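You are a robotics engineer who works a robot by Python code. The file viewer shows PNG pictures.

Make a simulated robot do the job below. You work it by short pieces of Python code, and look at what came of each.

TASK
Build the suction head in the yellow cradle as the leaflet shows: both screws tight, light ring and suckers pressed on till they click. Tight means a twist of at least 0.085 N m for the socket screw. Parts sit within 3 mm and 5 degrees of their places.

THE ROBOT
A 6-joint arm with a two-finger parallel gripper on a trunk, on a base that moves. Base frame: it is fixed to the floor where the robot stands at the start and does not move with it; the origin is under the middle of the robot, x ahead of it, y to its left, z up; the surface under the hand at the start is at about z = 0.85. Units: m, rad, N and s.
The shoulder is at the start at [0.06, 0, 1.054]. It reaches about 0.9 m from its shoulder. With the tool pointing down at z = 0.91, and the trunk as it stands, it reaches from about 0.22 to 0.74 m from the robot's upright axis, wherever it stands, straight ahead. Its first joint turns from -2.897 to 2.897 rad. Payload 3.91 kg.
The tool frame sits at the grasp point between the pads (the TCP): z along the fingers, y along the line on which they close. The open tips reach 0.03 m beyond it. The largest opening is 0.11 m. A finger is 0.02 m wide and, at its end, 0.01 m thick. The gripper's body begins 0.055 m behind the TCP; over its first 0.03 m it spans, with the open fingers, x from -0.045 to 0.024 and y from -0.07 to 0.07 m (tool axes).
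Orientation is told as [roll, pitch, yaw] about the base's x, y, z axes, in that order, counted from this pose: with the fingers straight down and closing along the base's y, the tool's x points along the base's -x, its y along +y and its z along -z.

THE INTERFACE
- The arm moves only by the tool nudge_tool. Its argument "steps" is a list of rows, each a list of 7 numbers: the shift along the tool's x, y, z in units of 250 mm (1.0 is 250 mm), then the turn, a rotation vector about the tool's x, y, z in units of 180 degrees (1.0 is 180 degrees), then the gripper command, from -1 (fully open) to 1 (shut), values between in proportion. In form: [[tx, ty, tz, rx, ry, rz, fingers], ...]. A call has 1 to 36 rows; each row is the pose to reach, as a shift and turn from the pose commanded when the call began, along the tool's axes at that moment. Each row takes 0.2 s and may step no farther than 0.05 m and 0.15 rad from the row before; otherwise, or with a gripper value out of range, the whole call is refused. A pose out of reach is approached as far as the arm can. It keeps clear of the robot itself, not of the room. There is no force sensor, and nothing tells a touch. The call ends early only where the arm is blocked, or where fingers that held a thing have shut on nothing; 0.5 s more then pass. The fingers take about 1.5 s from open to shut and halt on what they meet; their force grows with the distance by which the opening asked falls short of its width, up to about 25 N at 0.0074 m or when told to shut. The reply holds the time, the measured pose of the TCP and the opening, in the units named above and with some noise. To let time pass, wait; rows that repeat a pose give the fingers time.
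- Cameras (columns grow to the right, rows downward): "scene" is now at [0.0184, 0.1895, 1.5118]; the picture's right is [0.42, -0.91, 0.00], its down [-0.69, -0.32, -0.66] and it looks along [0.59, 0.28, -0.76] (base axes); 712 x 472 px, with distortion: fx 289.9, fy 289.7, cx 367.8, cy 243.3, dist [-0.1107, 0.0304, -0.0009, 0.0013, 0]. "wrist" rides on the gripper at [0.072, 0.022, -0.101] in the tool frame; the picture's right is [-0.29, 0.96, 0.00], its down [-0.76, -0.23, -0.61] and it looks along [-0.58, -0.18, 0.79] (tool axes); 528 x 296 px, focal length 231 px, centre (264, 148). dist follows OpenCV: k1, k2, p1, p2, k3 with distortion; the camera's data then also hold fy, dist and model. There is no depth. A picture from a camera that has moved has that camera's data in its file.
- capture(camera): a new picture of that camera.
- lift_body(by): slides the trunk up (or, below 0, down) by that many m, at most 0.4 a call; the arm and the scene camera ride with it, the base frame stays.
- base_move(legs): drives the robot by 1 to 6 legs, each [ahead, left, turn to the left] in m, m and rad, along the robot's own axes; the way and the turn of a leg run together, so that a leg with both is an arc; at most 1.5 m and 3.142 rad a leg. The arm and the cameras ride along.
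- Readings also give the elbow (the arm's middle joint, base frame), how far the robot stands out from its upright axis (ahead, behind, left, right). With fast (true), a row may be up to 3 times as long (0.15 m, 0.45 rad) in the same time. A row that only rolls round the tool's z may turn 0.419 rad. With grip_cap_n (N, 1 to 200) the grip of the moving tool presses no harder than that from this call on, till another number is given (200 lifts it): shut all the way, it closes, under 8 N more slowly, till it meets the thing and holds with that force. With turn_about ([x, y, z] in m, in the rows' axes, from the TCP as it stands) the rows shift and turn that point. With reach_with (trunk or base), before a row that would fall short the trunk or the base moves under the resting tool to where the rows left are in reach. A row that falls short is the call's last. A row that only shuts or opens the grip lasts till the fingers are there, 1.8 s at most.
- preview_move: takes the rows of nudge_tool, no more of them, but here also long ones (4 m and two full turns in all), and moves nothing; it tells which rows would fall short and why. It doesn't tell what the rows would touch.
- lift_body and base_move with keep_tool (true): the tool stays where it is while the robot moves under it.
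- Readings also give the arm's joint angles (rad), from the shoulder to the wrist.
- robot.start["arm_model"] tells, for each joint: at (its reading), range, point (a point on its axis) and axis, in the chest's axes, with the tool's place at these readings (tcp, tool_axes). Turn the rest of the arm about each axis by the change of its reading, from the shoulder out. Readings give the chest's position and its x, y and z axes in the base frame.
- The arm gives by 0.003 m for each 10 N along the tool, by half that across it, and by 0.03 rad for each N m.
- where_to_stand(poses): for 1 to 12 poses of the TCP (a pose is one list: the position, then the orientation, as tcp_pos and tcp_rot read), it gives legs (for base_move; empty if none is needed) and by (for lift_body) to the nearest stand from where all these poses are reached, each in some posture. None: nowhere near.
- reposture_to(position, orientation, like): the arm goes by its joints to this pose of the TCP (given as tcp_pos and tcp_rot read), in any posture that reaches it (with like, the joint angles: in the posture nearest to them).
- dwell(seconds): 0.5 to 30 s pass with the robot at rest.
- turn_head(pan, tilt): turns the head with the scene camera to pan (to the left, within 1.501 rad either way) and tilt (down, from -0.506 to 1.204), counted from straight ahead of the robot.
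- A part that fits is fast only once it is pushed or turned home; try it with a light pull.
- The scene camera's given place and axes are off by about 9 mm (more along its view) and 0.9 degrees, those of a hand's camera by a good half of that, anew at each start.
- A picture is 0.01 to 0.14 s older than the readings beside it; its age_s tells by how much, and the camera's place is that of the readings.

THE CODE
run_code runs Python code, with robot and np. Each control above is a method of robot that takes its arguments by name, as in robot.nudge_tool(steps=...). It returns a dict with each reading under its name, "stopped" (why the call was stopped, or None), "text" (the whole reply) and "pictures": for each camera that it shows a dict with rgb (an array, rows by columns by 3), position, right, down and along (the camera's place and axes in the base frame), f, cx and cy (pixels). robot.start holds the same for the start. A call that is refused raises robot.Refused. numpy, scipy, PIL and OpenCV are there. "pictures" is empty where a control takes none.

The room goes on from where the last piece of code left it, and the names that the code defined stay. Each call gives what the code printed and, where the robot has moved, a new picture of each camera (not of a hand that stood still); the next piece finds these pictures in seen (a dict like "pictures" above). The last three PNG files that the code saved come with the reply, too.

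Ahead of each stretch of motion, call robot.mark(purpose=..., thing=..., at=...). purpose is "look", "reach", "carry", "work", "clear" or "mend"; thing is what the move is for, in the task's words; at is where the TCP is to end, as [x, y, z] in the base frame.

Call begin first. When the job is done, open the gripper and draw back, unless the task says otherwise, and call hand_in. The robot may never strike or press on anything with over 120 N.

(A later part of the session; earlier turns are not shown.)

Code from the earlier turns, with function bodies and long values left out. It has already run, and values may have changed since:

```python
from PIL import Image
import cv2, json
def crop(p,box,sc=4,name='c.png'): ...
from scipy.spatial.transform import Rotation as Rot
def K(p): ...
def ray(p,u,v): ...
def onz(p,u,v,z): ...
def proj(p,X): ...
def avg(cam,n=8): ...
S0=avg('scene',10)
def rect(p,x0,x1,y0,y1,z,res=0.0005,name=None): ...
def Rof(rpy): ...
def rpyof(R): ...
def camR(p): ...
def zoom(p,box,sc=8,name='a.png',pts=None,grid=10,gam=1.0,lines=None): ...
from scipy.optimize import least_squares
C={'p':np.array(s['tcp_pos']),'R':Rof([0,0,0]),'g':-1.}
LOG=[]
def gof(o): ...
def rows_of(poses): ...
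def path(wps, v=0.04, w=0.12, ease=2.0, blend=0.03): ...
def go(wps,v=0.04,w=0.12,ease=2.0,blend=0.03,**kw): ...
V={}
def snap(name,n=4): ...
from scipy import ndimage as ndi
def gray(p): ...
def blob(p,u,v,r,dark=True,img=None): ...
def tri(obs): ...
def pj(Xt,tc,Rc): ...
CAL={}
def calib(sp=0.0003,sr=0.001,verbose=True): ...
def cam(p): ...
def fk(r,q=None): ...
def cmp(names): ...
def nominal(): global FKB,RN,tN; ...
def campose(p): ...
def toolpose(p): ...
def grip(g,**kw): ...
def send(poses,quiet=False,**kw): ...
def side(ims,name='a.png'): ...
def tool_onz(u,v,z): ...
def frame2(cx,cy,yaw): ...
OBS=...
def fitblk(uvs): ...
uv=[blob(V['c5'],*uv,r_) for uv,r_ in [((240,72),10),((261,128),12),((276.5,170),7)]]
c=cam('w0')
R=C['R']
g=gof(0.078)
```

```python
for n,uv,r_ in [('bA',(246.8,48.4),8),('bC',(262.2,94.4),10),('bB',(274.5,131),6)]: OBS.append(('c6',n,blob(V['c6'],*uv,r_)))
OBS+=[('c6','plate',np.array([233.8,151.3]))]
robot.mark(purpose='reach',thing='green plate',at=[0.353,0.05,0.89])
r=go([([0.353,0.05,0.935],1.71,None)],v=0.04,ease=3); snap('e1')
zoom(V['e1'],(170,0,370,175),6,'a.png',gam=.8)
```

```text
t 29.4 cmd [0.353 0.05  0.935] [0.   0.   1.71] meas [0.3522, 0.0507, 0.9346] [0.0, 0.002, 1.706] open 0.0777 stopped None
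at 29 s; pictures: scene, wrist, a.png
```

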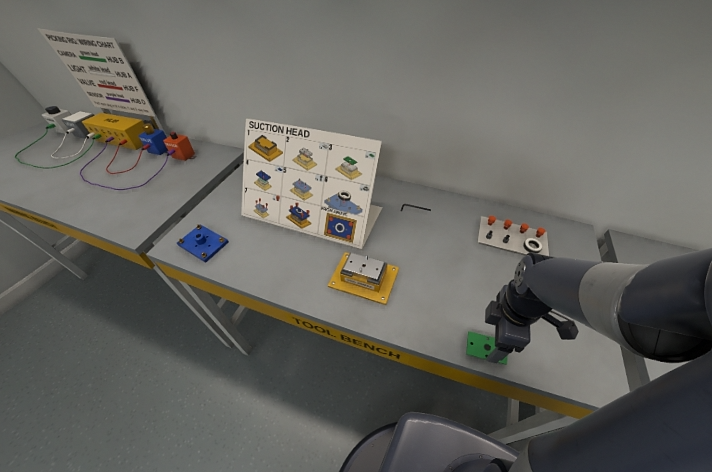

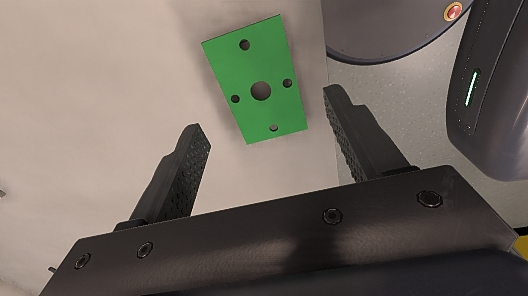

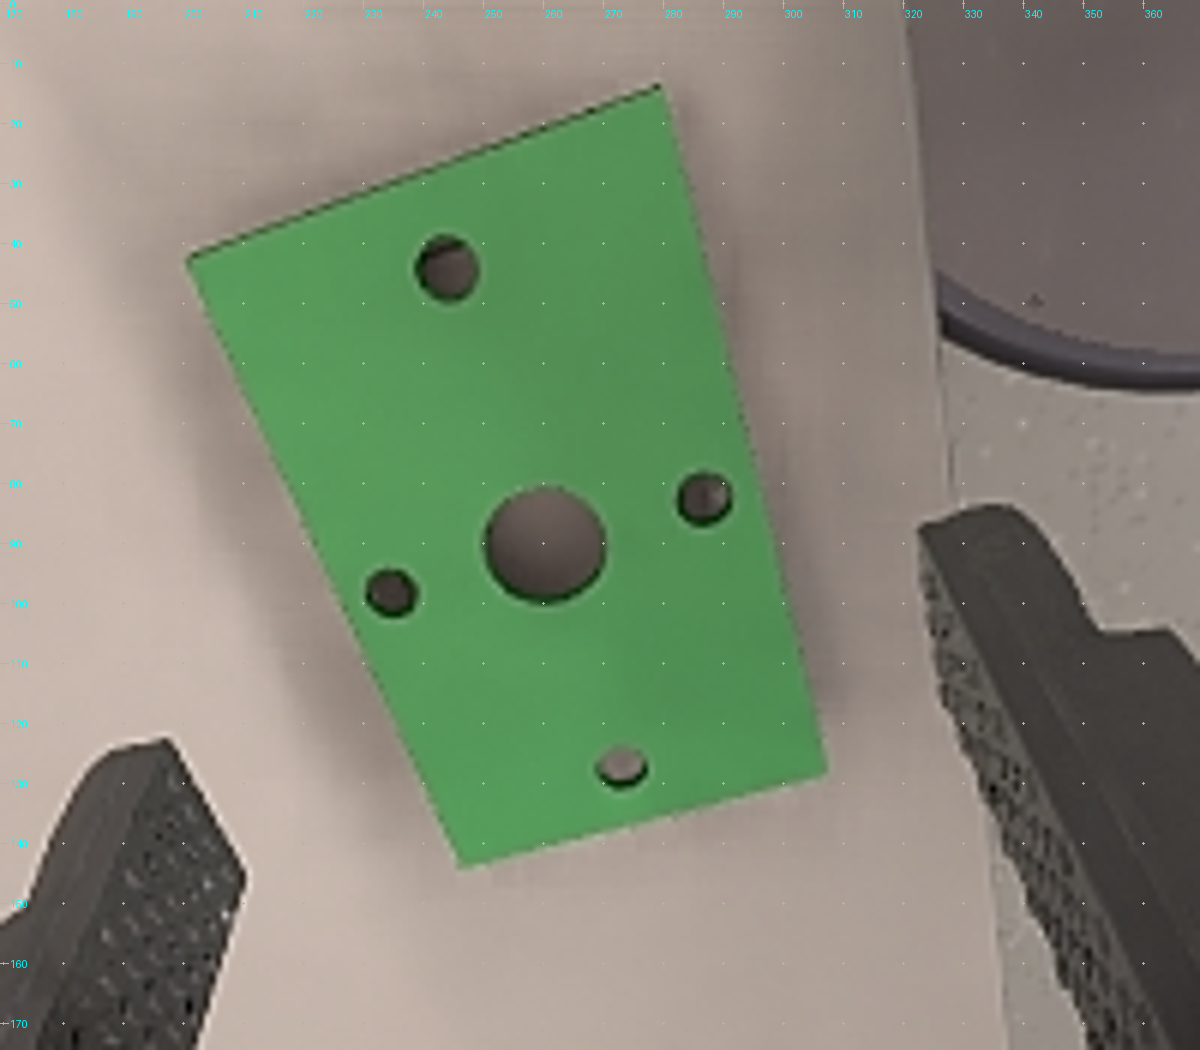

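```python
def edgepts(img,u,v,r,n=48,sign=1,lo=.5,hi=1.6,ang=None):
    out=[]
    rs=np.arange(r*lo,r*hi,.1)
    for a in (np.linspace(0,2*np.pi,n,endpoint=False) if ang is None else ang):
        pr=ndi.map_coordinates(img,[v+rs*np.sin(a),u+rs*np.cos(a)],order=1,mode='nearest')
        g=sign*ndi.gaussian_filter1d(pr,6,order=1,mode='nearest'); k=np.argmax(g); out.append([u+rs[k]*np.cos(a),v+rs[k]*np.sin(a)])
    return np.array(out)
def circ(P):
    o=least_squares(lambda x:np.hypot(P[:,0]-x[0],P[:,1]-x[1])-x[2],[P[:,0].mean(),P[:,1].mean(),P[:,0].std()*1.4],loss='soft_l1',f_scale=.0001,x_scale=.001); return o.x
def hole(c,u,v,r,z,img=None,**kw):
    E=edgepts(gray(c) if img is None else img,u,v,r,**kw); x=circ(np.array([onz(c,*e,z) for e in E])); return x,proj(c,[x[0],x[1],z])[0]
def thole(p,u,v,r,z,img=None,**kw):
    E=edgepts(gray(p) if img is None else img,u,v,r,**kw); return circ(np.array([tool_onz(*e,z) for e in E]))
c=cam('e1'); G=c['rgb'][...,1]
for n,u,v,r_ in [('eA',244,44,5.5),('eC',260.4,90.3,10),('eB',273,127.3,4),('eL',234.7,98.2,4.4),('eR',287,82.6,4.7)]:
    x,uv=hole(c,u,v,r_,.863,G,lo=.7); print(n,x,uv)
    if n in('eA','eC','eL'): OBS.append(('e1',n,uv))
print([onz(c,*uv,.863) for uv in [(200.3,42.7),(280,14),(307.7,128.2),(246.2,144.3)]])
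c=cam('w0')
for n,u,v,r_ in [('eC',374,6.5,5.5),('eA',350.7,17,2.5),('eL',376,20,2.3)]:
    x,uv=hole(c,u,v,r_,.863,c['rgb'][...,1]); print(n,x,uv); OBS.append(('w0',n,uv))
nominal();calib(sp=.0005,verbose=False); print({k:CAL['X'][k] for k in CAL['X'] if k[0] in 'eb'})
c=cam('c5')
for z in(.917,.919,.921): print(z,onz(c,226,150.7,z),onz(c,299,133.3,z),onz(cam('c6'),235.3,110.3,z),onz(cam('c6'),290.7,95,z))
```

```text
eA [0.3583 0.0156 0.0036] [244.1402  44.4777]
eC [0.3531 0.0506 0.008 ] [260.3483  90.7523]
eB [0.3479 0.0856 0.0038] [273.2468 127.4513]
eL [0.3742 0.0537 0.0035] [234.7736  98.4965]
eR [0.3322 0.0475 0.0036] [286.9573  82.7661]
[array([0.3876, 0.0096, 0.863 ]), array([0.3319, 0.0014, 0.863 ]), array([0.3186, 0.0912, 0.863 ]), array([0.3748, 0.0997, 0.863 ])]
eC [0.3538 0.0501 0.0078] [373.5776   6.1426]
eA [0.3586 0.0153 0.0034] [350.5861  17.1278]
eL [0.3746 0.0531 0.0035] [375.718   20.0921]
nominal [ 0.0718  0.0222 -0.1011] [0.0009 0.0008 0.0007] fk bias [-0.0004 -0.0002  0.0001] [0.001  0.0008 0.0009]
cost 61.064899834033824 dof 75 d [-0.      0.0015  0.0047 -0.0075 -0.0032  0.0028  0.0097  0.0007] sd [0.0004 0.0003 0.0004 0.002  0.0019 0.0012 0.0001 0.0002]
{'bA': array([0.4208, 0.351 , 0.9074]), 'bB': array([0.414 , 0.4205, 0.9064]), 'bC': array([0.4175, 0.3856, 0.9067]), 'eA': array([0.3582, 0.0151, 0.864 ]), 'eC': array([0.3529, 0.0489, 0.8663]), 'eL': array([0.3734, 0.0517, 0.867 ])}
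0.917 [0.4391 0.3895 0.917 ] [0.3971 0.3858 0.917 ] [0.4387 0.3892 0.917 ] [0.3968 0.3854 0.917 ]
0.919 [0.4384 0.388  0.919 ] [0.3972 0.3844 0.919 ] [0.4382 0.3882 0.919 ] [0.3969 0.3844 0.919 ]
0.921 [0.4376 0.3865 0.921 ] [0.3973 0.383  0.921 ] [0.4377 0.3872 0.921 ] [0.3969 0.3834 0.921 ]
at 29 s; pictures: none, as the robot has not moved
```

```python
r=go([([0.3535,0.0498,0.8875],1.72,gof(0.072))],v=0.015); snap('e2')
r=grip(1.0); snap('e3')
side([zoom(V[n],(170,10,370,195),4,None,gam=.8) for n in('e2','e3')])
```

```text
t 30.9 cmd [0.3535 0.0498 0.8875] [0.   0.   1.72] meas [0.3513, 0.0504, 0.8863] [0.001, 0.002, 1.719] open 0.0732 stopped None
t 32.3 cmd [0.3535 0.0498 0.8875] [0.   0.   1.72] meas [0.3513, 0.0508, 0.8865] [0.003, 0.004, 1.719] open 0.0557 stopped None
at 32 s; pictures: scene, wrist, a.png
```

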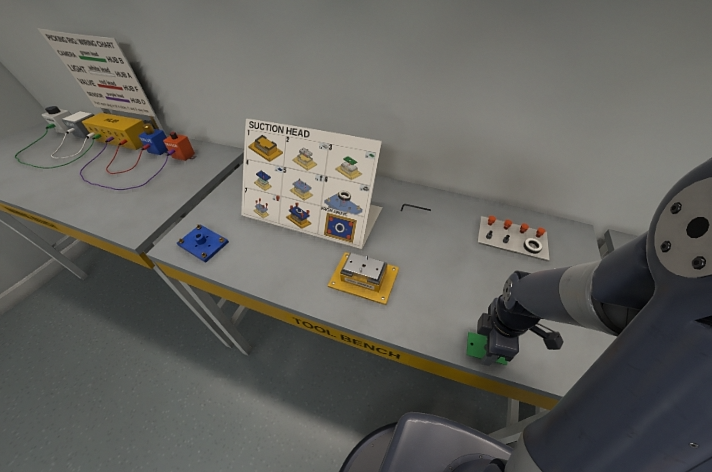

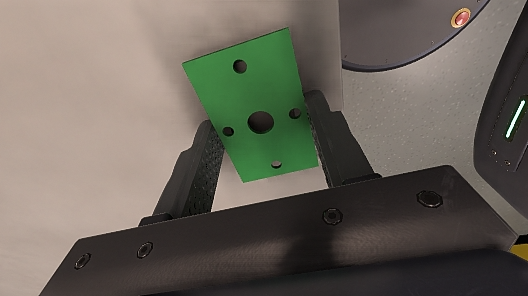

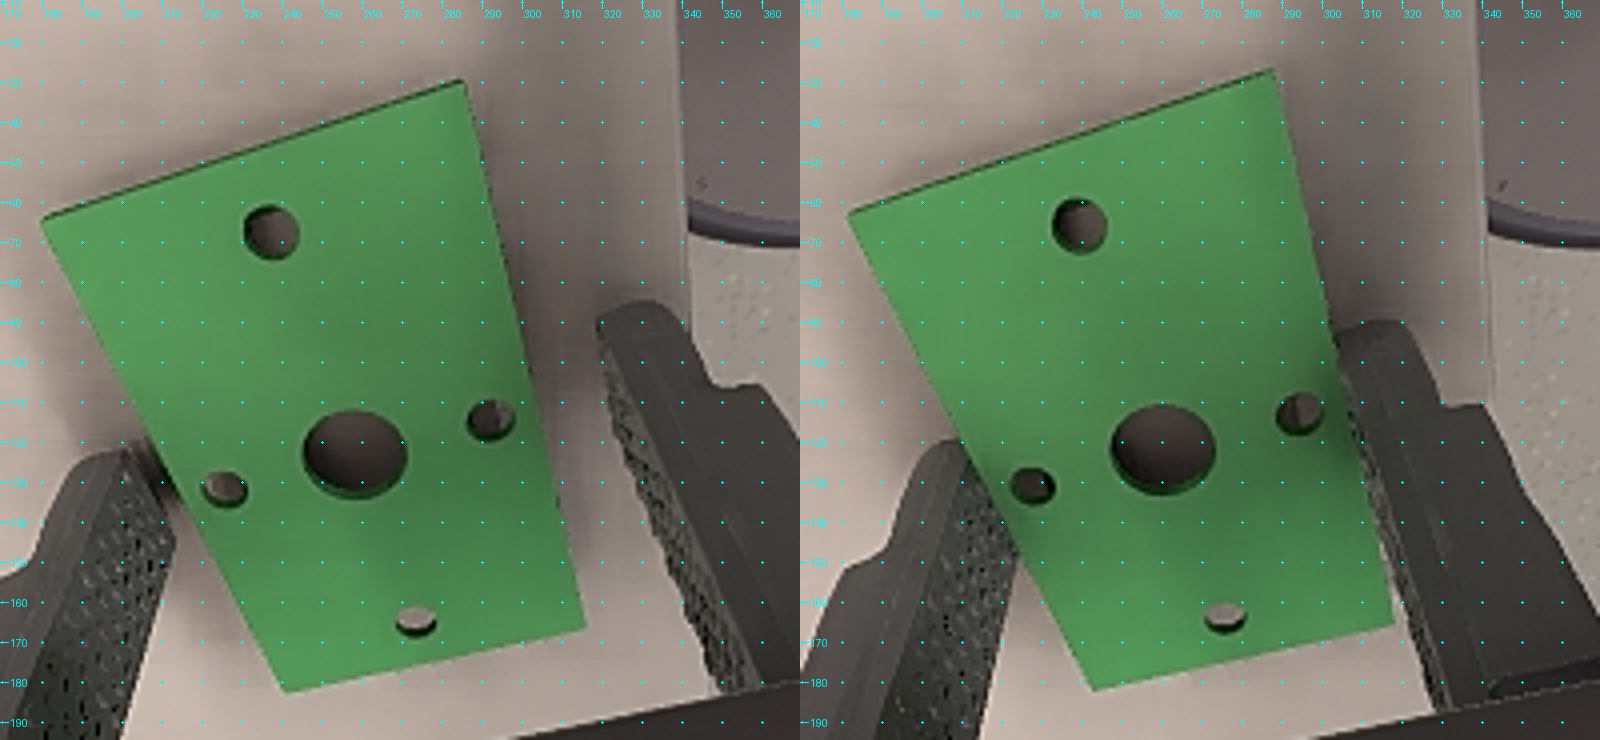

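```python
def fitpose(P,uvs,x0=(0,0,.02,0,0,0),prior=0.03):
    P=np.array(P,float)
    def res(x): return np.r_[(pj(P@Rot.from_rotvec(x[3:]).as_matrix().T+x[:3],CAL['tc'],CAL['Rc'])-uvs).ravel()/.3,x[3:5]/prior]
    o=least_squares(res,x0,x_scale=.001); return o.x,np.round(o.fun[:-2]*.3,2)
def greenpose(n):
    p=V[n]; G=p['rgb'][...,1]-p['rgb'][...,0]; uv=[]
    for u,v,r_ in [(239.5,66,7),(260.3,122,12.5),(275.7,163.7,4.6),(227.7,131,5.2),(294.5,112.8,5.8)]:
        x=thole(p,u,v,r_,.022,G,lo=.7,hi=1.4); uv.append(pj([x[0],x[1],.022],CAL['tc'],CAL['Rc'])[0])
    return fitpose([[.03515,0,0],[0,0,0],[-.03515,0,0],[0,-.0211,0],[0,.0211,0]],np.array(uv))
print(greenpose('e3'))
robot.mark(purpose='carry',thing='green plate onto the base block',at=[0.418,0.388,0.935])
r=go([([0.355,0.055,0.945],None,None),([0.415,0.34,0.975],1.668,None),([0.418,0.388,0.965],1.668,None)],v=0.028,ease=3); snap('e4')
print(greenpose('e4'))
zoom(V['e4'],(170,0,370,190),6,'a.png',gam=.8)
```

```text
(array([ 0.0021,  0.    ,  0.0231,  0.0093, -0.0081, -0.0033]), array([-0.03,  0.1 ,  0.01,  0.02, -0.02,  0.04, -0.05, -0.1 ,  0.09,
       -0.06]))
t 36.9 cmd [0.418 0.388 0.965] [0.    0.    1.668] meas [0.4172, 0.3879, 0.9632] [-0.003, 0.0, 1.666] open 0.0557 stopped None
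(array([ 0.0021,  0.0001,  0.0234,  0.0089, -0.0113, -0.0019]), array([-0.07, -0.07, -0.05,  0.2 , -0.11, -0.06,  0.15, -0.03,  0.07,
       -0.04]))
at 37 s; pictures: scene, wrist, a.png
```

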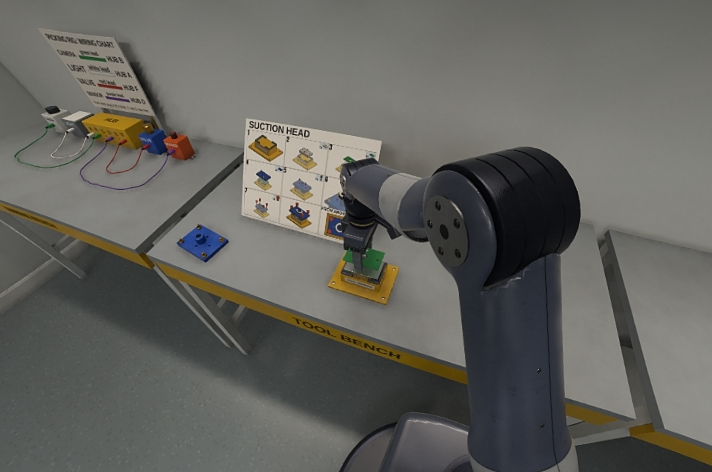

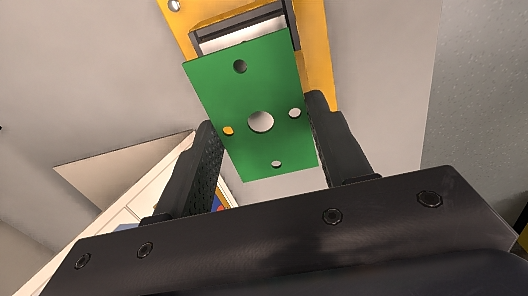

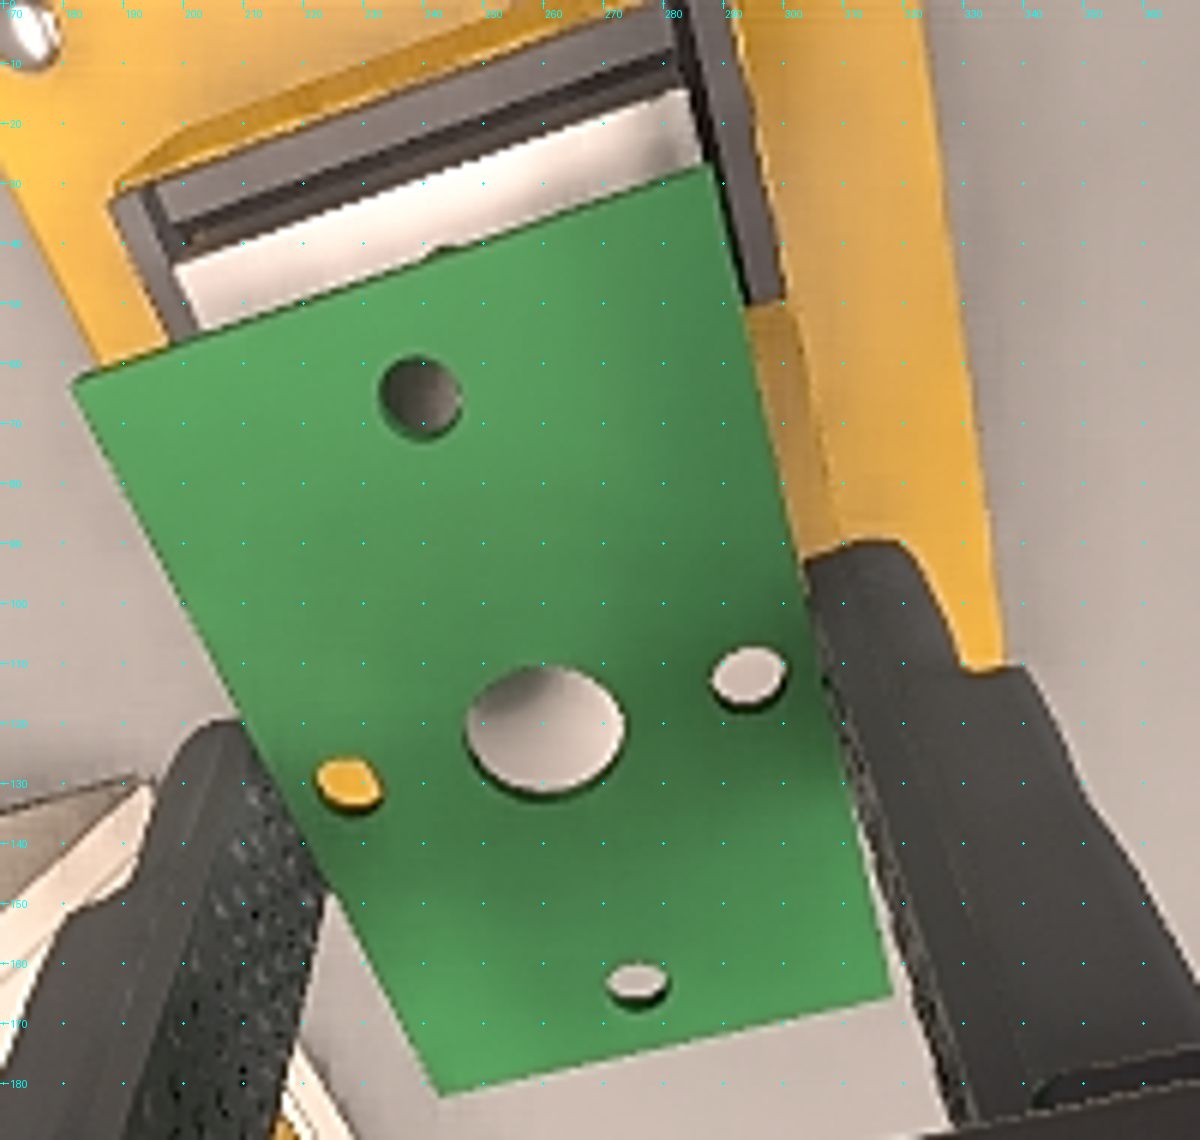

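```python
def patch(c,X,h,res=.0002):
    xs=np.arange(-h,h+res/2,res); A,B=np.meshgrid(xs,xs)
    uv=proj(c,np.stack([X[0]+A.ravel(),X[1]+B.ravel(),np.full(A.size,X[2])],1)).reshape(A.shape+(2,)).astype(np.float32)
    return cv2.remap(c['rgb'].astype(np.float32),uv[...,0],uv[...,1],cv2.INTER_CUBIC,borderMode=cv2.BORDER_REPLICATE)
def track(ref,cur,X,h=.005,s=.004,res=.0002):
    a=patch(ref,X,h,res);b=patch(cur,X,h+s,res); m=cv2.matchTemplate(b,a,cv2.TM_CCOEFF_NORMED)
    j,i=np.unravel_index(np.argmax(m[1:-1,1:-1]),(m.shape[0]-2,m.shape[1]-2)); i+=1;j+=1
    f=lambda a,b,c:.5*(a-c)/(a-2*b+c)
    d=(np.array([i+f(m[j,i-1],m[j,i],m[j,i+1]),j+f(m[j-1,i],m[j,i],m[j+1,i])])-(m.shape[0]-1)/2)*res
    return d,m[j,i],proj(cur,np.array(X)+[d[0],d[1],0])[0]
ZB=.9055
for n in('c5','c6'):
    c=cam(n); P=[onz(c,*[o[2] for o in OBS if o[0]==n and o[1]==k][0],ZB) for k in('bA','bC','bB')]; print(n,P,np.linalg.norm(P[2]-P[0]),np.arctan2(*(P[2]-P[0])[1::-1]))
ref=cam('c6');cur=cam('e4')
FE=[onz(ref,203,46.8,ZB),onz(ref,283,19,ZB),onz(ref,295,51,.894)]
for X in FE: print(X,track(ref,cur,X,.003),track(ref,cam('c5'),X,.003)[:2])
print(onz(cur,198.3,43.3,ZB),onz(cur,283.2,14,ZB))
print('plate centre',cur['t']+cur['R']@[.0021,0,.0233],rpyof(cur['R']))
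```

```text
c5 [array([0.4215, 0.3514, 0.9055]), array([0.418 , 0.3862, 0.9055]), array([0.4145, 0.4212, 0.9055])] 0.07011947368103061 1.6709887549929183
c6 [array([0.421 , 0.3514, 0.9055]), array([0.4176, 0.3862, 0.9055]), array([0.4141, 0.4211, 0.9055])] 0.07000968930425028 1.6696083847734362
[0.4495 0.3445 0.9055] (array([-0.0006, -0.0001]), np.float32(0.96506625), array([198.3863,  44.0708])) (array([0.0003, 0.    ]), np.float32(0.9149507))
[0.3945 0.3389 0.9055] (array([-0.0004, -0.0001]), np.float32(0.9586696), array([283.4967,  14.1218])) (array([ 0.0004, -0.    ]), np.float32(0.97026235))
[0.3885 0.363  0.894 ] (array([-0.0007, -0.0002]), np.float32(0.6731921), array([296.7377,  48.6254])) (array([0.0004, 0.0002]), np.float32(0.8380335))
[0.4489 0.3439 0.9055] [0.3943 0.3387 0.9055]
plate centre [0.418  0.3871 0.9403] [-0.002  -0.0005  1.6662]
at 37 s; pictures: none, as the robot has not moved
```

```python
r=go([([0.4171,0.387,0.9485],1.67,None)],v=0.007,ease=1); snap('e5')
cur=cam('e5')
for X in FE: print(X,track(ref,cur,X,.003))
print('plate centre',cur['t']+cur['R']@[.0021,0,.0233],rpyof(cur['R']))
zoom(V['e5'],(170,0,370,190),6,'a.png',gam=.8)
```

```text
t 38.2 cmd [0.4171 0.387  0.9485] [0.   0.   1.67] meas [0.4159, 0.386, 0.9486] [-0.003, 0.0, 1.666] open 0.0557 stopped None
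[0.4495 0.3445 0.9055] (array([-0.0043, -0.0006]), np.float32(0.39583847), array([198.0371,  53.9639]))
[0.3945 0.3389 0.9055] (array([-0.001 , -0.0001]), np.float32(0.7108203), array([284.9463,  24.4634]))
[0.3885 0.363  0.894 ] (array([-0.0016,  0.0005]), np.float32(0.55371296), array([299.5677,  60.8132]))
plate centre [0.4168 0.3844 0.9252] [-0.0015  0.0001  1.6651]
at 38 s; pictures: scene, wrist, a.png
```

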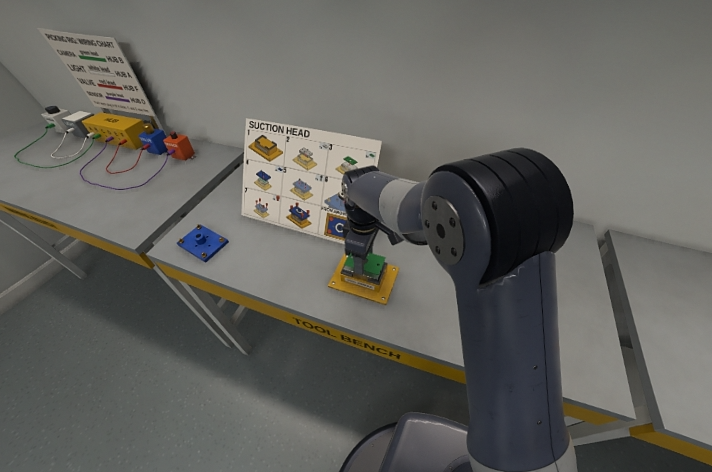

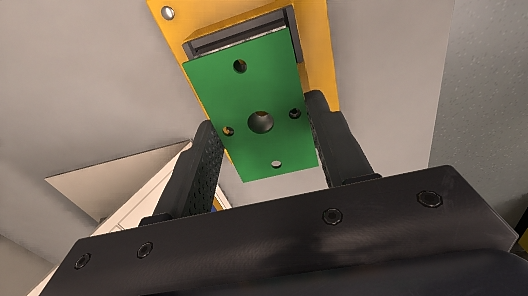

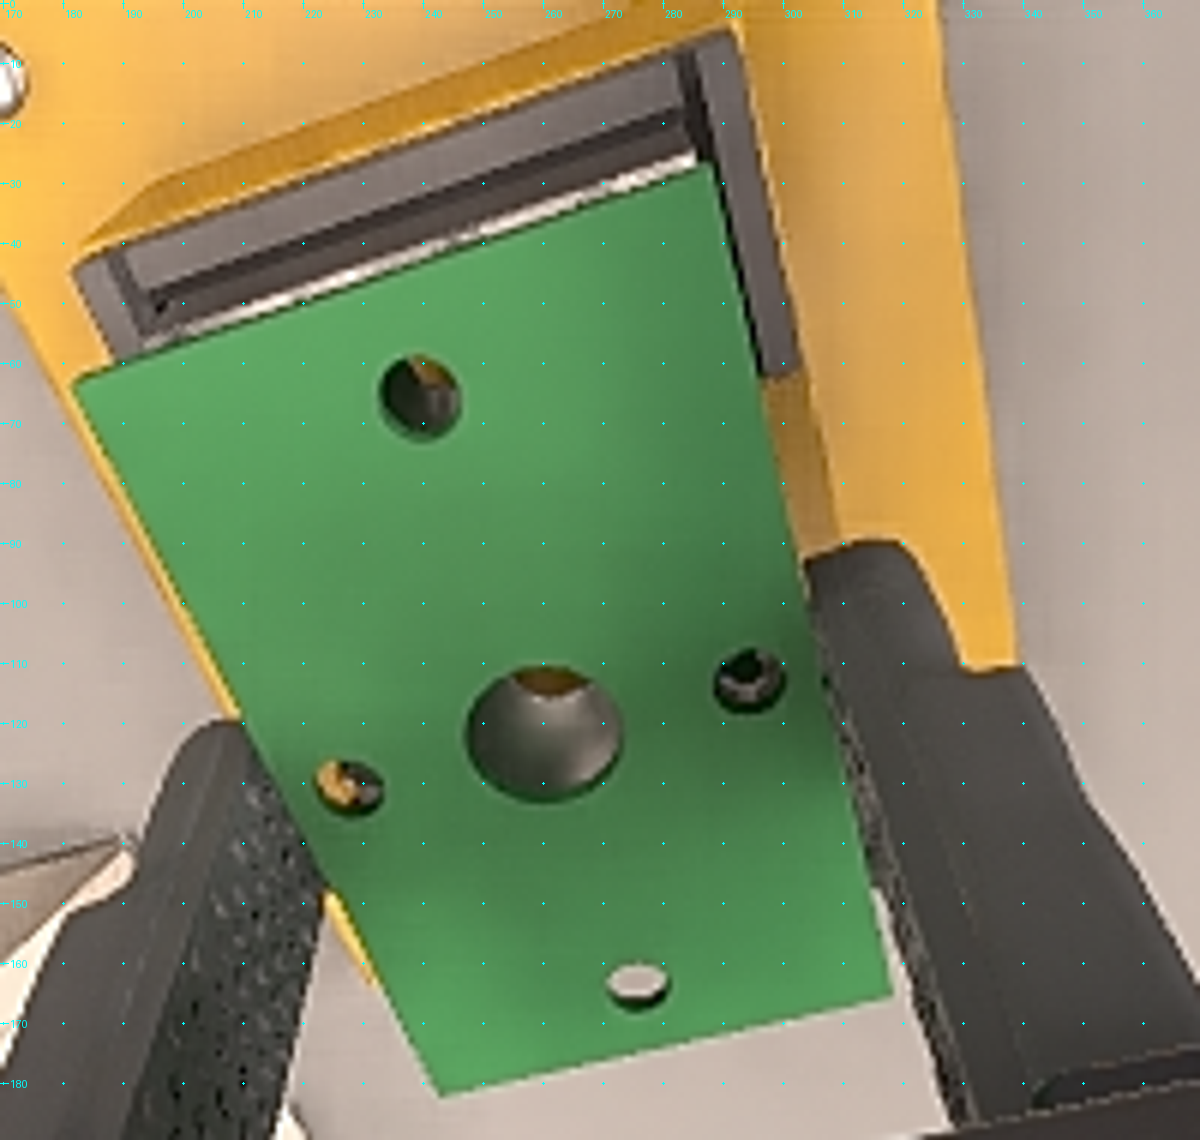

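```python
R=Rof([0,0,1.672])
r=send([([0.417,0.3885,z],R,1) for z in(0.948,0.9472,0.946,0.9445,0.943,0.9415)]); snap('e6')
cur=cam('e6')
FE=[onz(ref,197,35,.894),onz(ref,285,9,.894),onz(ref,178.5,9,.858)]
for X in FE: print(X,track(ref,cur,X,.004))
print('plate centre',cur['t']+cur['R']@[.0021,0,.0233],rpyof(cur['R']))
zoom(V['e6'],(170,0,370,190),6,'a.png',gam=.8)
```

```text
t 39.7 cmd [0.417  0.3885 0.9415] [0.    0.    1.672] meas [0.4172, 0.3883, 0.9396] [-0.001, 0.002, 1.674] open 0.0557 stopped None
[0.4542 0.3386 0.894 ] (array([0.0006, 0.0003]), np.float32(0.95225716), array([181.3964,  42.4505]))
[0.3918 0.3354 0.894 ] (array([0.0005, 0.0003]), np.float32(0.91405374), array([288.082 ,  12.0278]))
[0.4722 0.3234 0.858 ] (array([0.0004, 0.0004]), np.float32(0.9608752), array([162.559 ,  10.7191]))
plate centre [0.4179 0.3865 0.9168] [-0.001   0.0012  1.6742]
at 40 s; pictures: scene, wrist, a.png
```

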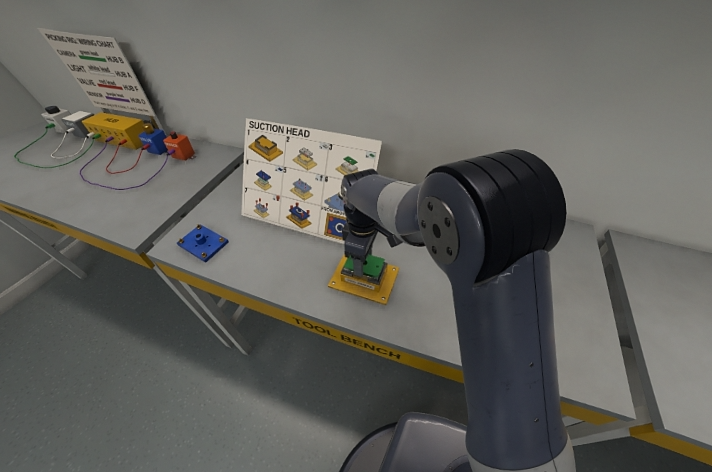

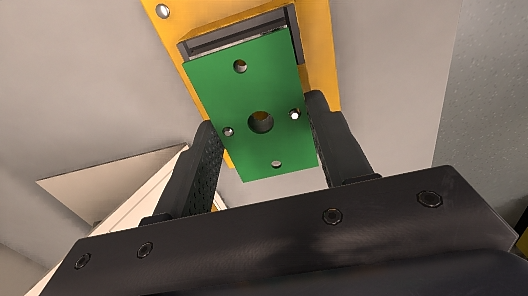

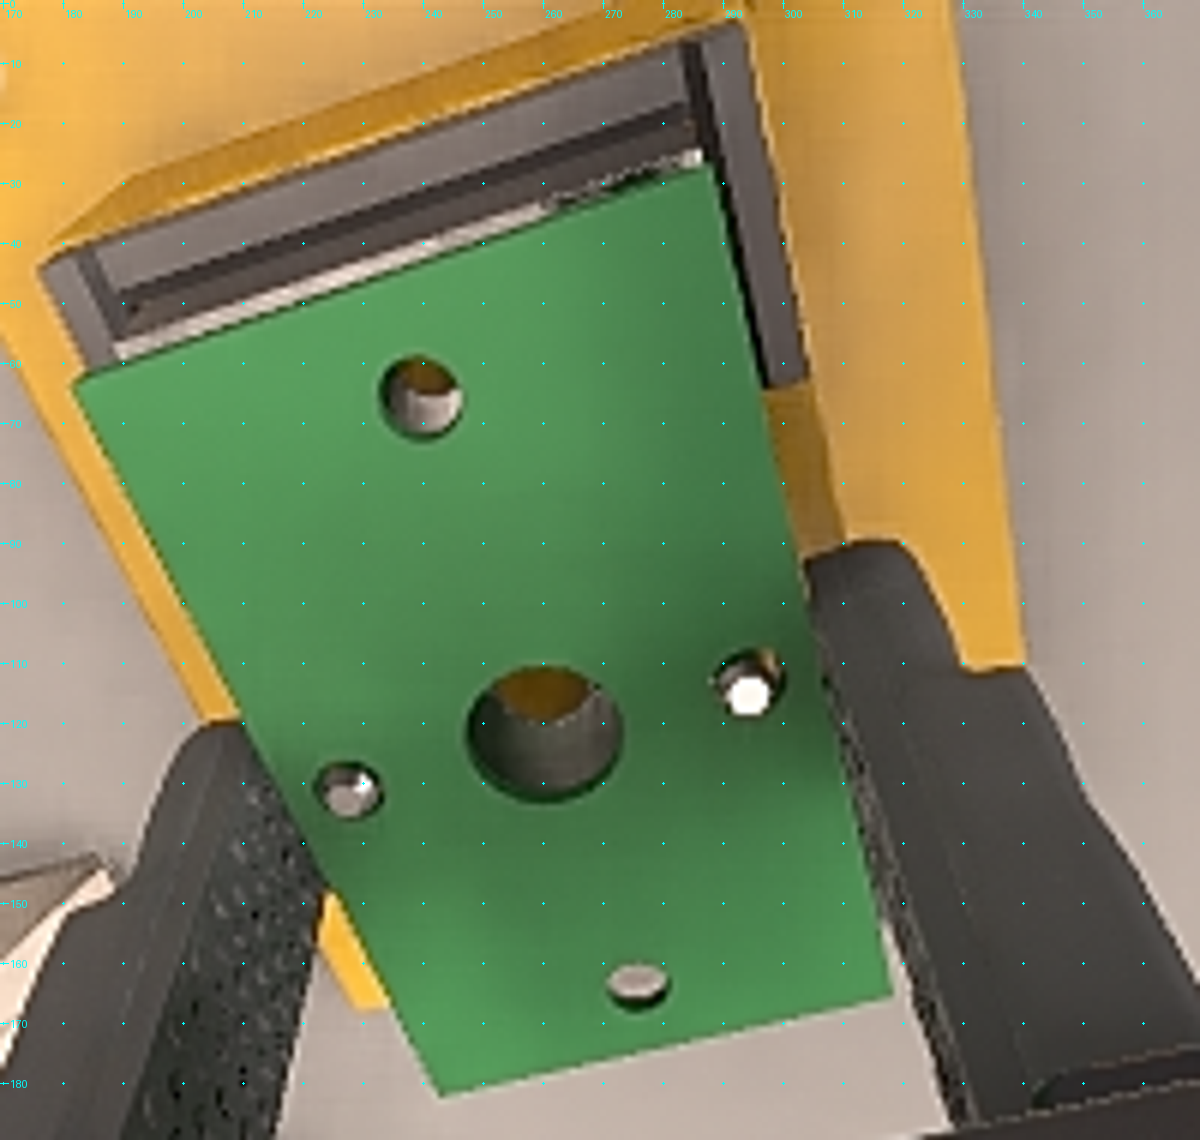

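```python
R=Rof([0,0,1.671]); g=gof(0.07)
r=send([([0.417,0.3885,z],R,1) for z in(0.939,0.9368)])
robot.mark(purpose='clear',thing='green plate',at=[0.417,0.389,0.99])
r=send([([0.417,0.3885,0.9368],R,g)]+[([0.417,0.3885,z],R,g) for z in(0.943,0.958,0.978,0.99)]); snap('e7')
zoom(V['e7'],(170,0,370,175),6,'a.png',gam=.8)
zoom(V['e1'],(300,0,528,220),5,'b.png',gam=.6,grid=20)
zoom(S0,(320,390,620,472),5,'c.png',gam=.7,grid=20)
```

```text
t 40.4 cmd [0.417  0.3885 0.9368] [0.    0.    1.671] meas [0.4171, 0.3895, 0.9358] [-0.002, 0.002, 1.674] open 0.0557 stopped None
t 42.2 cmd [0.417  0.3885 0.99  ] [0.    0.    1.671] meas [0.4169, 0.3897, 0.9891] [-0.001, 0.002, 1.674] open 0.0707 stopped None
at 42 s; pictures: scene, wrist, a.png, b.png, c.png
```

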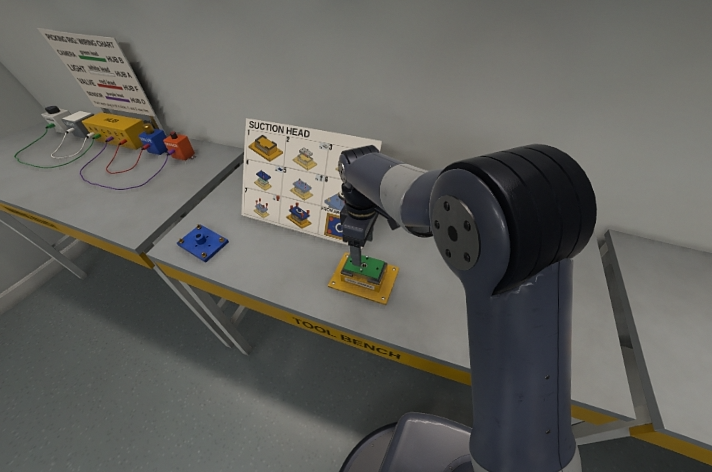

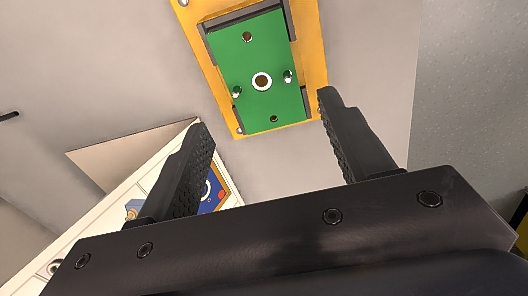

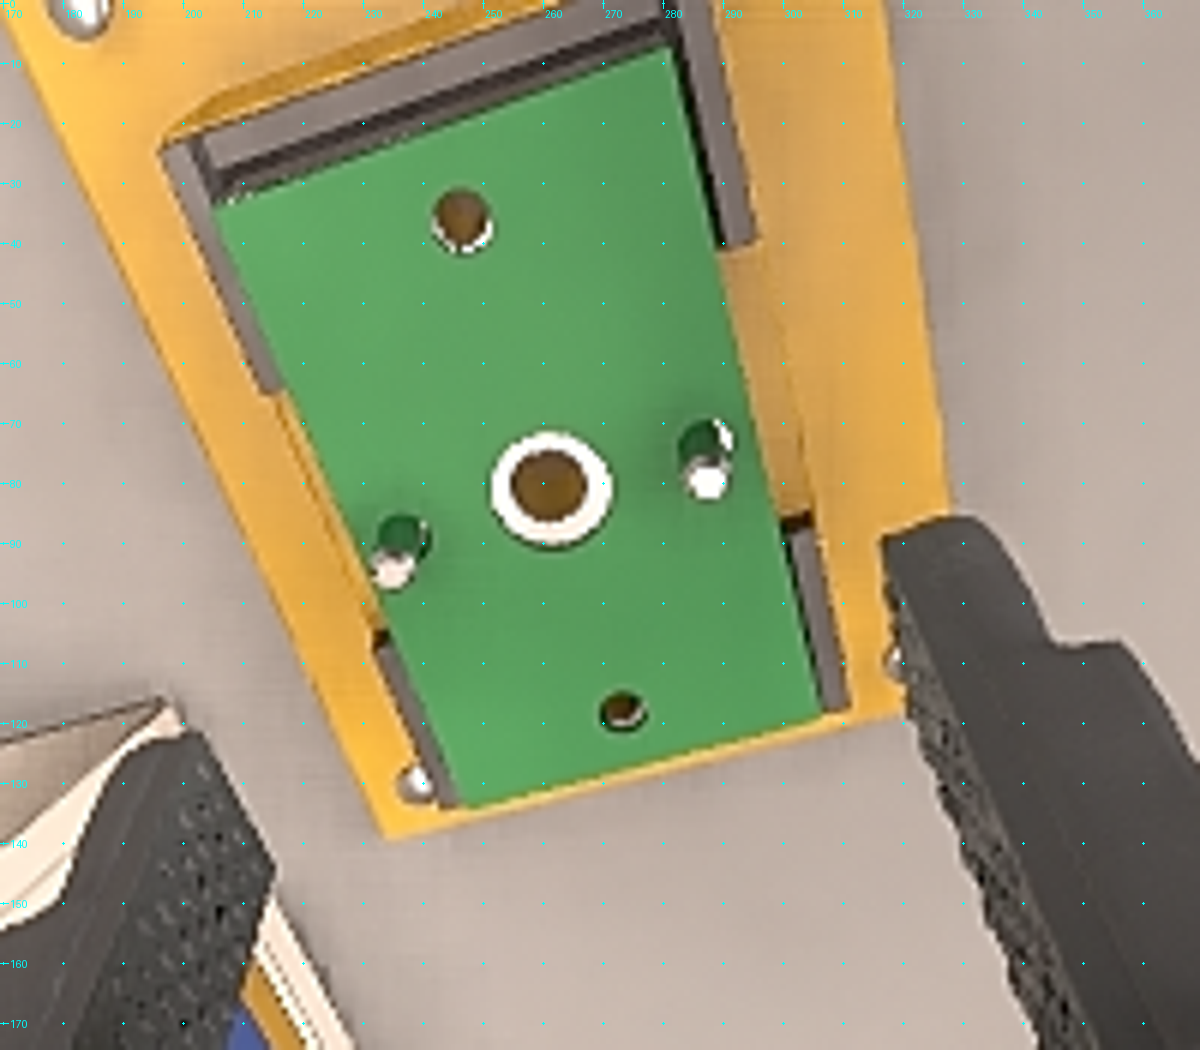

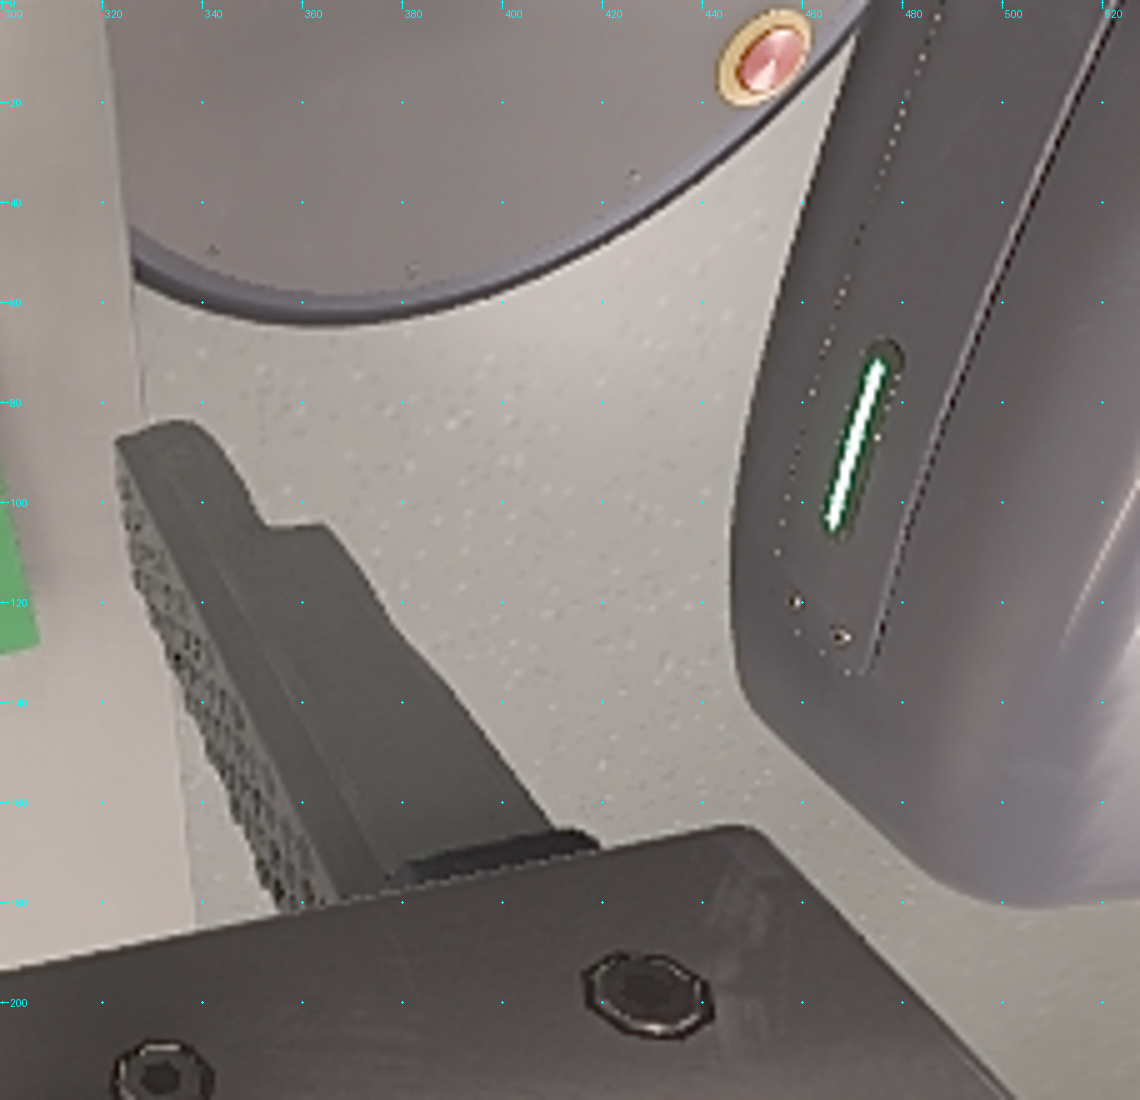

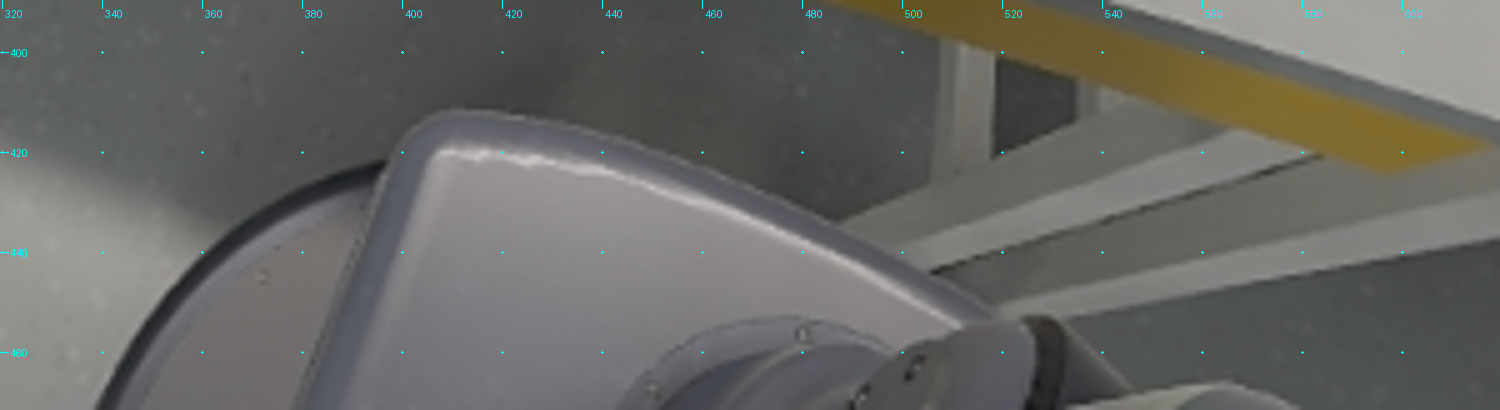

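```python
def led(n):
    p=V[n]; m=(p['rgb'][...,1]>190)&(p['rgb'][...,1]>p['rgb'][...,0]+5); m[:,:440]=0; ys,xs=np.nonzero(m); return np.array([xs.mean(),ys.mean()])
print(led('e1'),led('e2'),tri([(cam(n),led(n)) for n in('e1','e2')]))
for z in(.80,.83,.86): print(z,onz(S0,405,416,z),onz(S0,470,426,z),onz(cam('e1'),527,175,z))
for n,uvs in [('e1',[(321,2),(338,180)]),('e7',[(421,2),(406,160)])]: print([onz(cam(n),*uv,.851) for uv in uvs])
c=cam('e7'); G=c['rgb'][...,1]-c['rgb'][...,0]
for u,v,r_ in [(246.5,36,5.3),(261.5,81,10),(273.2,118,3.8)]: print(hole(c,u,v,r_,.9075,G,lo=.7))
for X in FE: print(X,track(ref,c,X,.004))
for z in(.917,.918,.919): print(z,onz(c,235,95,z),onz(c,287.5,79.7,z))
# leaflet top
print('leaflet',[tri([(S0,(362,248)),(cam('c1'),(376,123.5))])], [onz(S0,382,141,z) for z in(1.1,1.15,1.2)],[onz(S0,246,119,z) for z in(1.1,1.15,1.2)])
zoom(S0,(170,215,240,270),16,'a.png')
for uv in [(177,243),(199.5,223.7),(228.5,240.5),(205,260.5)]: print(onz(S0,*uv,.861))
```

```text
[470.3269  88.5192] [515.0364 118.6182] (array([0.1721, 0.0896, 0.8376]), [array([ 0.01, -0.01]), array([-0.02,  0.01])])
0.8 [0.156  0.1631 0.8   ] [0.1936 0.0257 0.8   ] [0.0145 0.2607 0.8   ]
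0.83 [0.1502 0.1642 0.83  ] [0.1862 0.0326 0.83  ] [0.0565 0.2239 0.83  ]
0.86 [0.1444 0.1653 0.86  ] [0.1788 0.0395 0.86  ] [0.0984 0.1871 0.86  ]
[array([0.3038, 0.0006, 0.851 ]), array([0.2874, 0.1732, 0.851 ])]
[array([0.2726, 0.3649, 0.851 ]), array([0.2537, 0.5521, 0.851 ])]
(array([0.4207, 0.3513, 0.0035]), array([246.5828,  36.513 ]))
(array([0.4169, 0.3859, 0.0081]), array([261.4334,  81.5433]))
(array([0.4133, 0.4209, 0.0035]), array([273.2977, 118.133 ]))
[0.4542 0.3386 0.894 ] (array([-0.0004, -0.    ]), np.float32(0.9257646), array([200.2184,  23.4176]))
[0.3918 0.3354 0.894 ] (array([-0.0004,  0.0001]), np.float32(0.7340106), array([282.8175,  -0.6638]))
[0.4722 0.3234 0.858 ] (array([-0.0004, -0.0001]), np.float32(0.6976876), array([182.7777,   0.0417]))
0.917 [0.4387 0.3889 0.917 ] [0.3965 0.3845 0.917 ]
0.918 [0.4384 0.3884 0.918 ] [0.3965 0.3841 0.918 ]
0.919 [0.4382 0.388  0.919 ] [0.3966 0.3837 0.919 ]
leaflet [(array([0.5009, 0.4302, 0.8642]), [array([0.29, 1.27]), array([1.33, 3.11])])] [array([0.699 , 0.4611, 1.1   ]), array([0.6164, 0.4282, 1.15  ]), array([0.5337, 0.3952, 1.2   ])] [array([0.656 , 0.9132, 1.1   ]), array([0.5786, 0.8253, 1.15  ]), array([0.5012, 0.7375, 1.2   ])]
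[0.2812 0.968  0.861 ]
[0.3754 0.965  0.861 ]
[0.3609 0.8206 0.861 ]
[0.27   0.8309 0.861 ]
at 42 s; pictures: a.png
```

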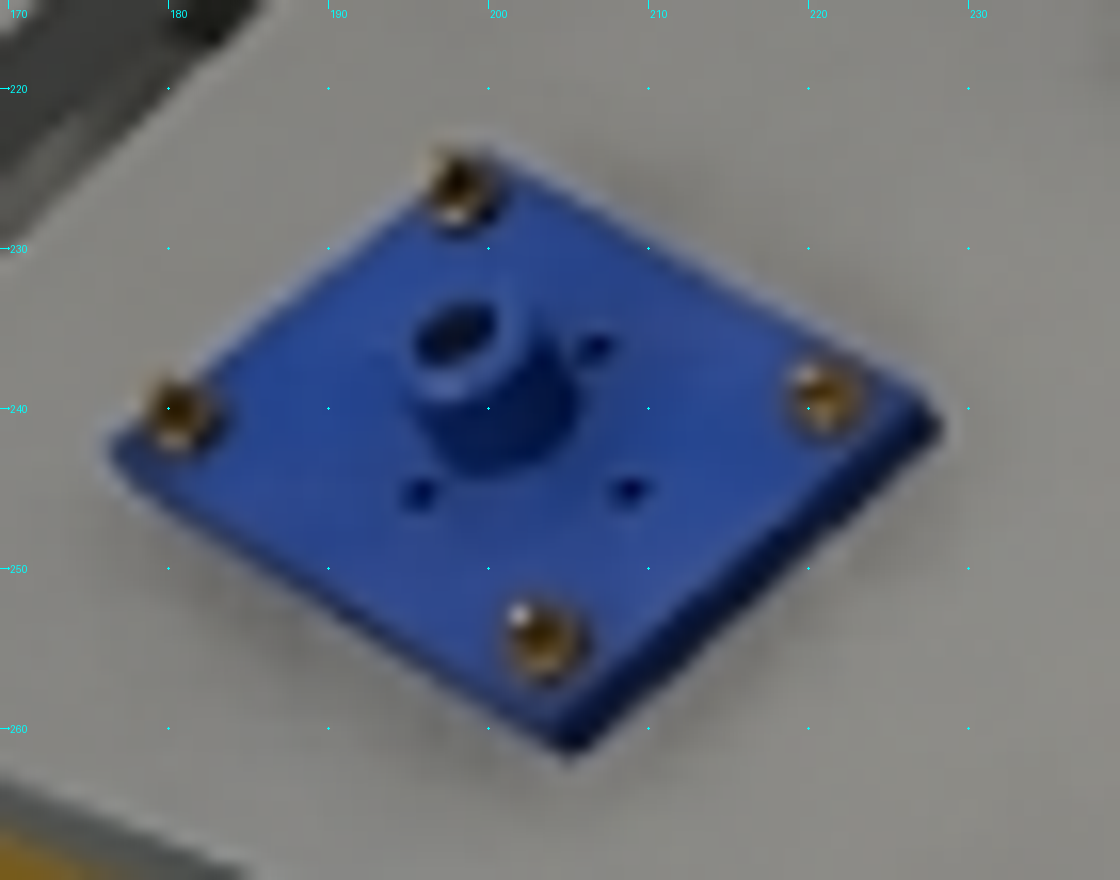

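```python
robot.mark(purpose='reach',thing='blue plate',at=[0.315,0.885,0.90])
def base(legs,**kw):
    r0=LOG[-1]['r']; r=robot.base_move(legs=legs,**kw); print(r['text'])
    C['p']=np.array(r['tcp_pos']); C['R']=Rof([0,0,rpyof(C['R'])[2]+(0 if kw.get('keep_tool') else r['robot x, y, heading'][2]-r0['robot x, y, heading'][2])])
    LOG.append(dict(cmd=dict(C),r={k:v for k,v in r.items() if k!='pictures'},cam={})); return r
r=base([[-0.01,0.30,0]]); snap('l1',8); S1=avg('scene',8)
im=zoom(V['l1'],(0,40,260,296),5,None,grid=0).rotate(-110,expand=True,resample=Image.BICUBIC); im.save('a.png')
```

```text
t: 44.3
tcp_pos: [0.407, 0.6936, 0.9909]
tcp_rot: [-0.002, 0.002, 1.676]
opening: 0.0707
joint angles: [-0.827, 0.742, 0.0, 1.19, -0.002, 1.21, -0.846]
elbow: [0.1993, 0.4662, 1.3421]
trunk travel left (down, up): [-0.494, 0.096]
robot x, y, heading: [-0.0128, 0.3067, 0.002]
stands out: [0.476, 0.296, 0.444, 0.296]
chest position: [-0.0105, 0.3035, 1.0541]
chest axes: [[1.0, 0.0015, -0.0006], [-0.0015, 1.0, -0.001], [0.0006, 0.001, 1.0]]
head pan, tilt: [0.433, 0.855]
at 44 s; pictures: scene, wrist, a.png
```

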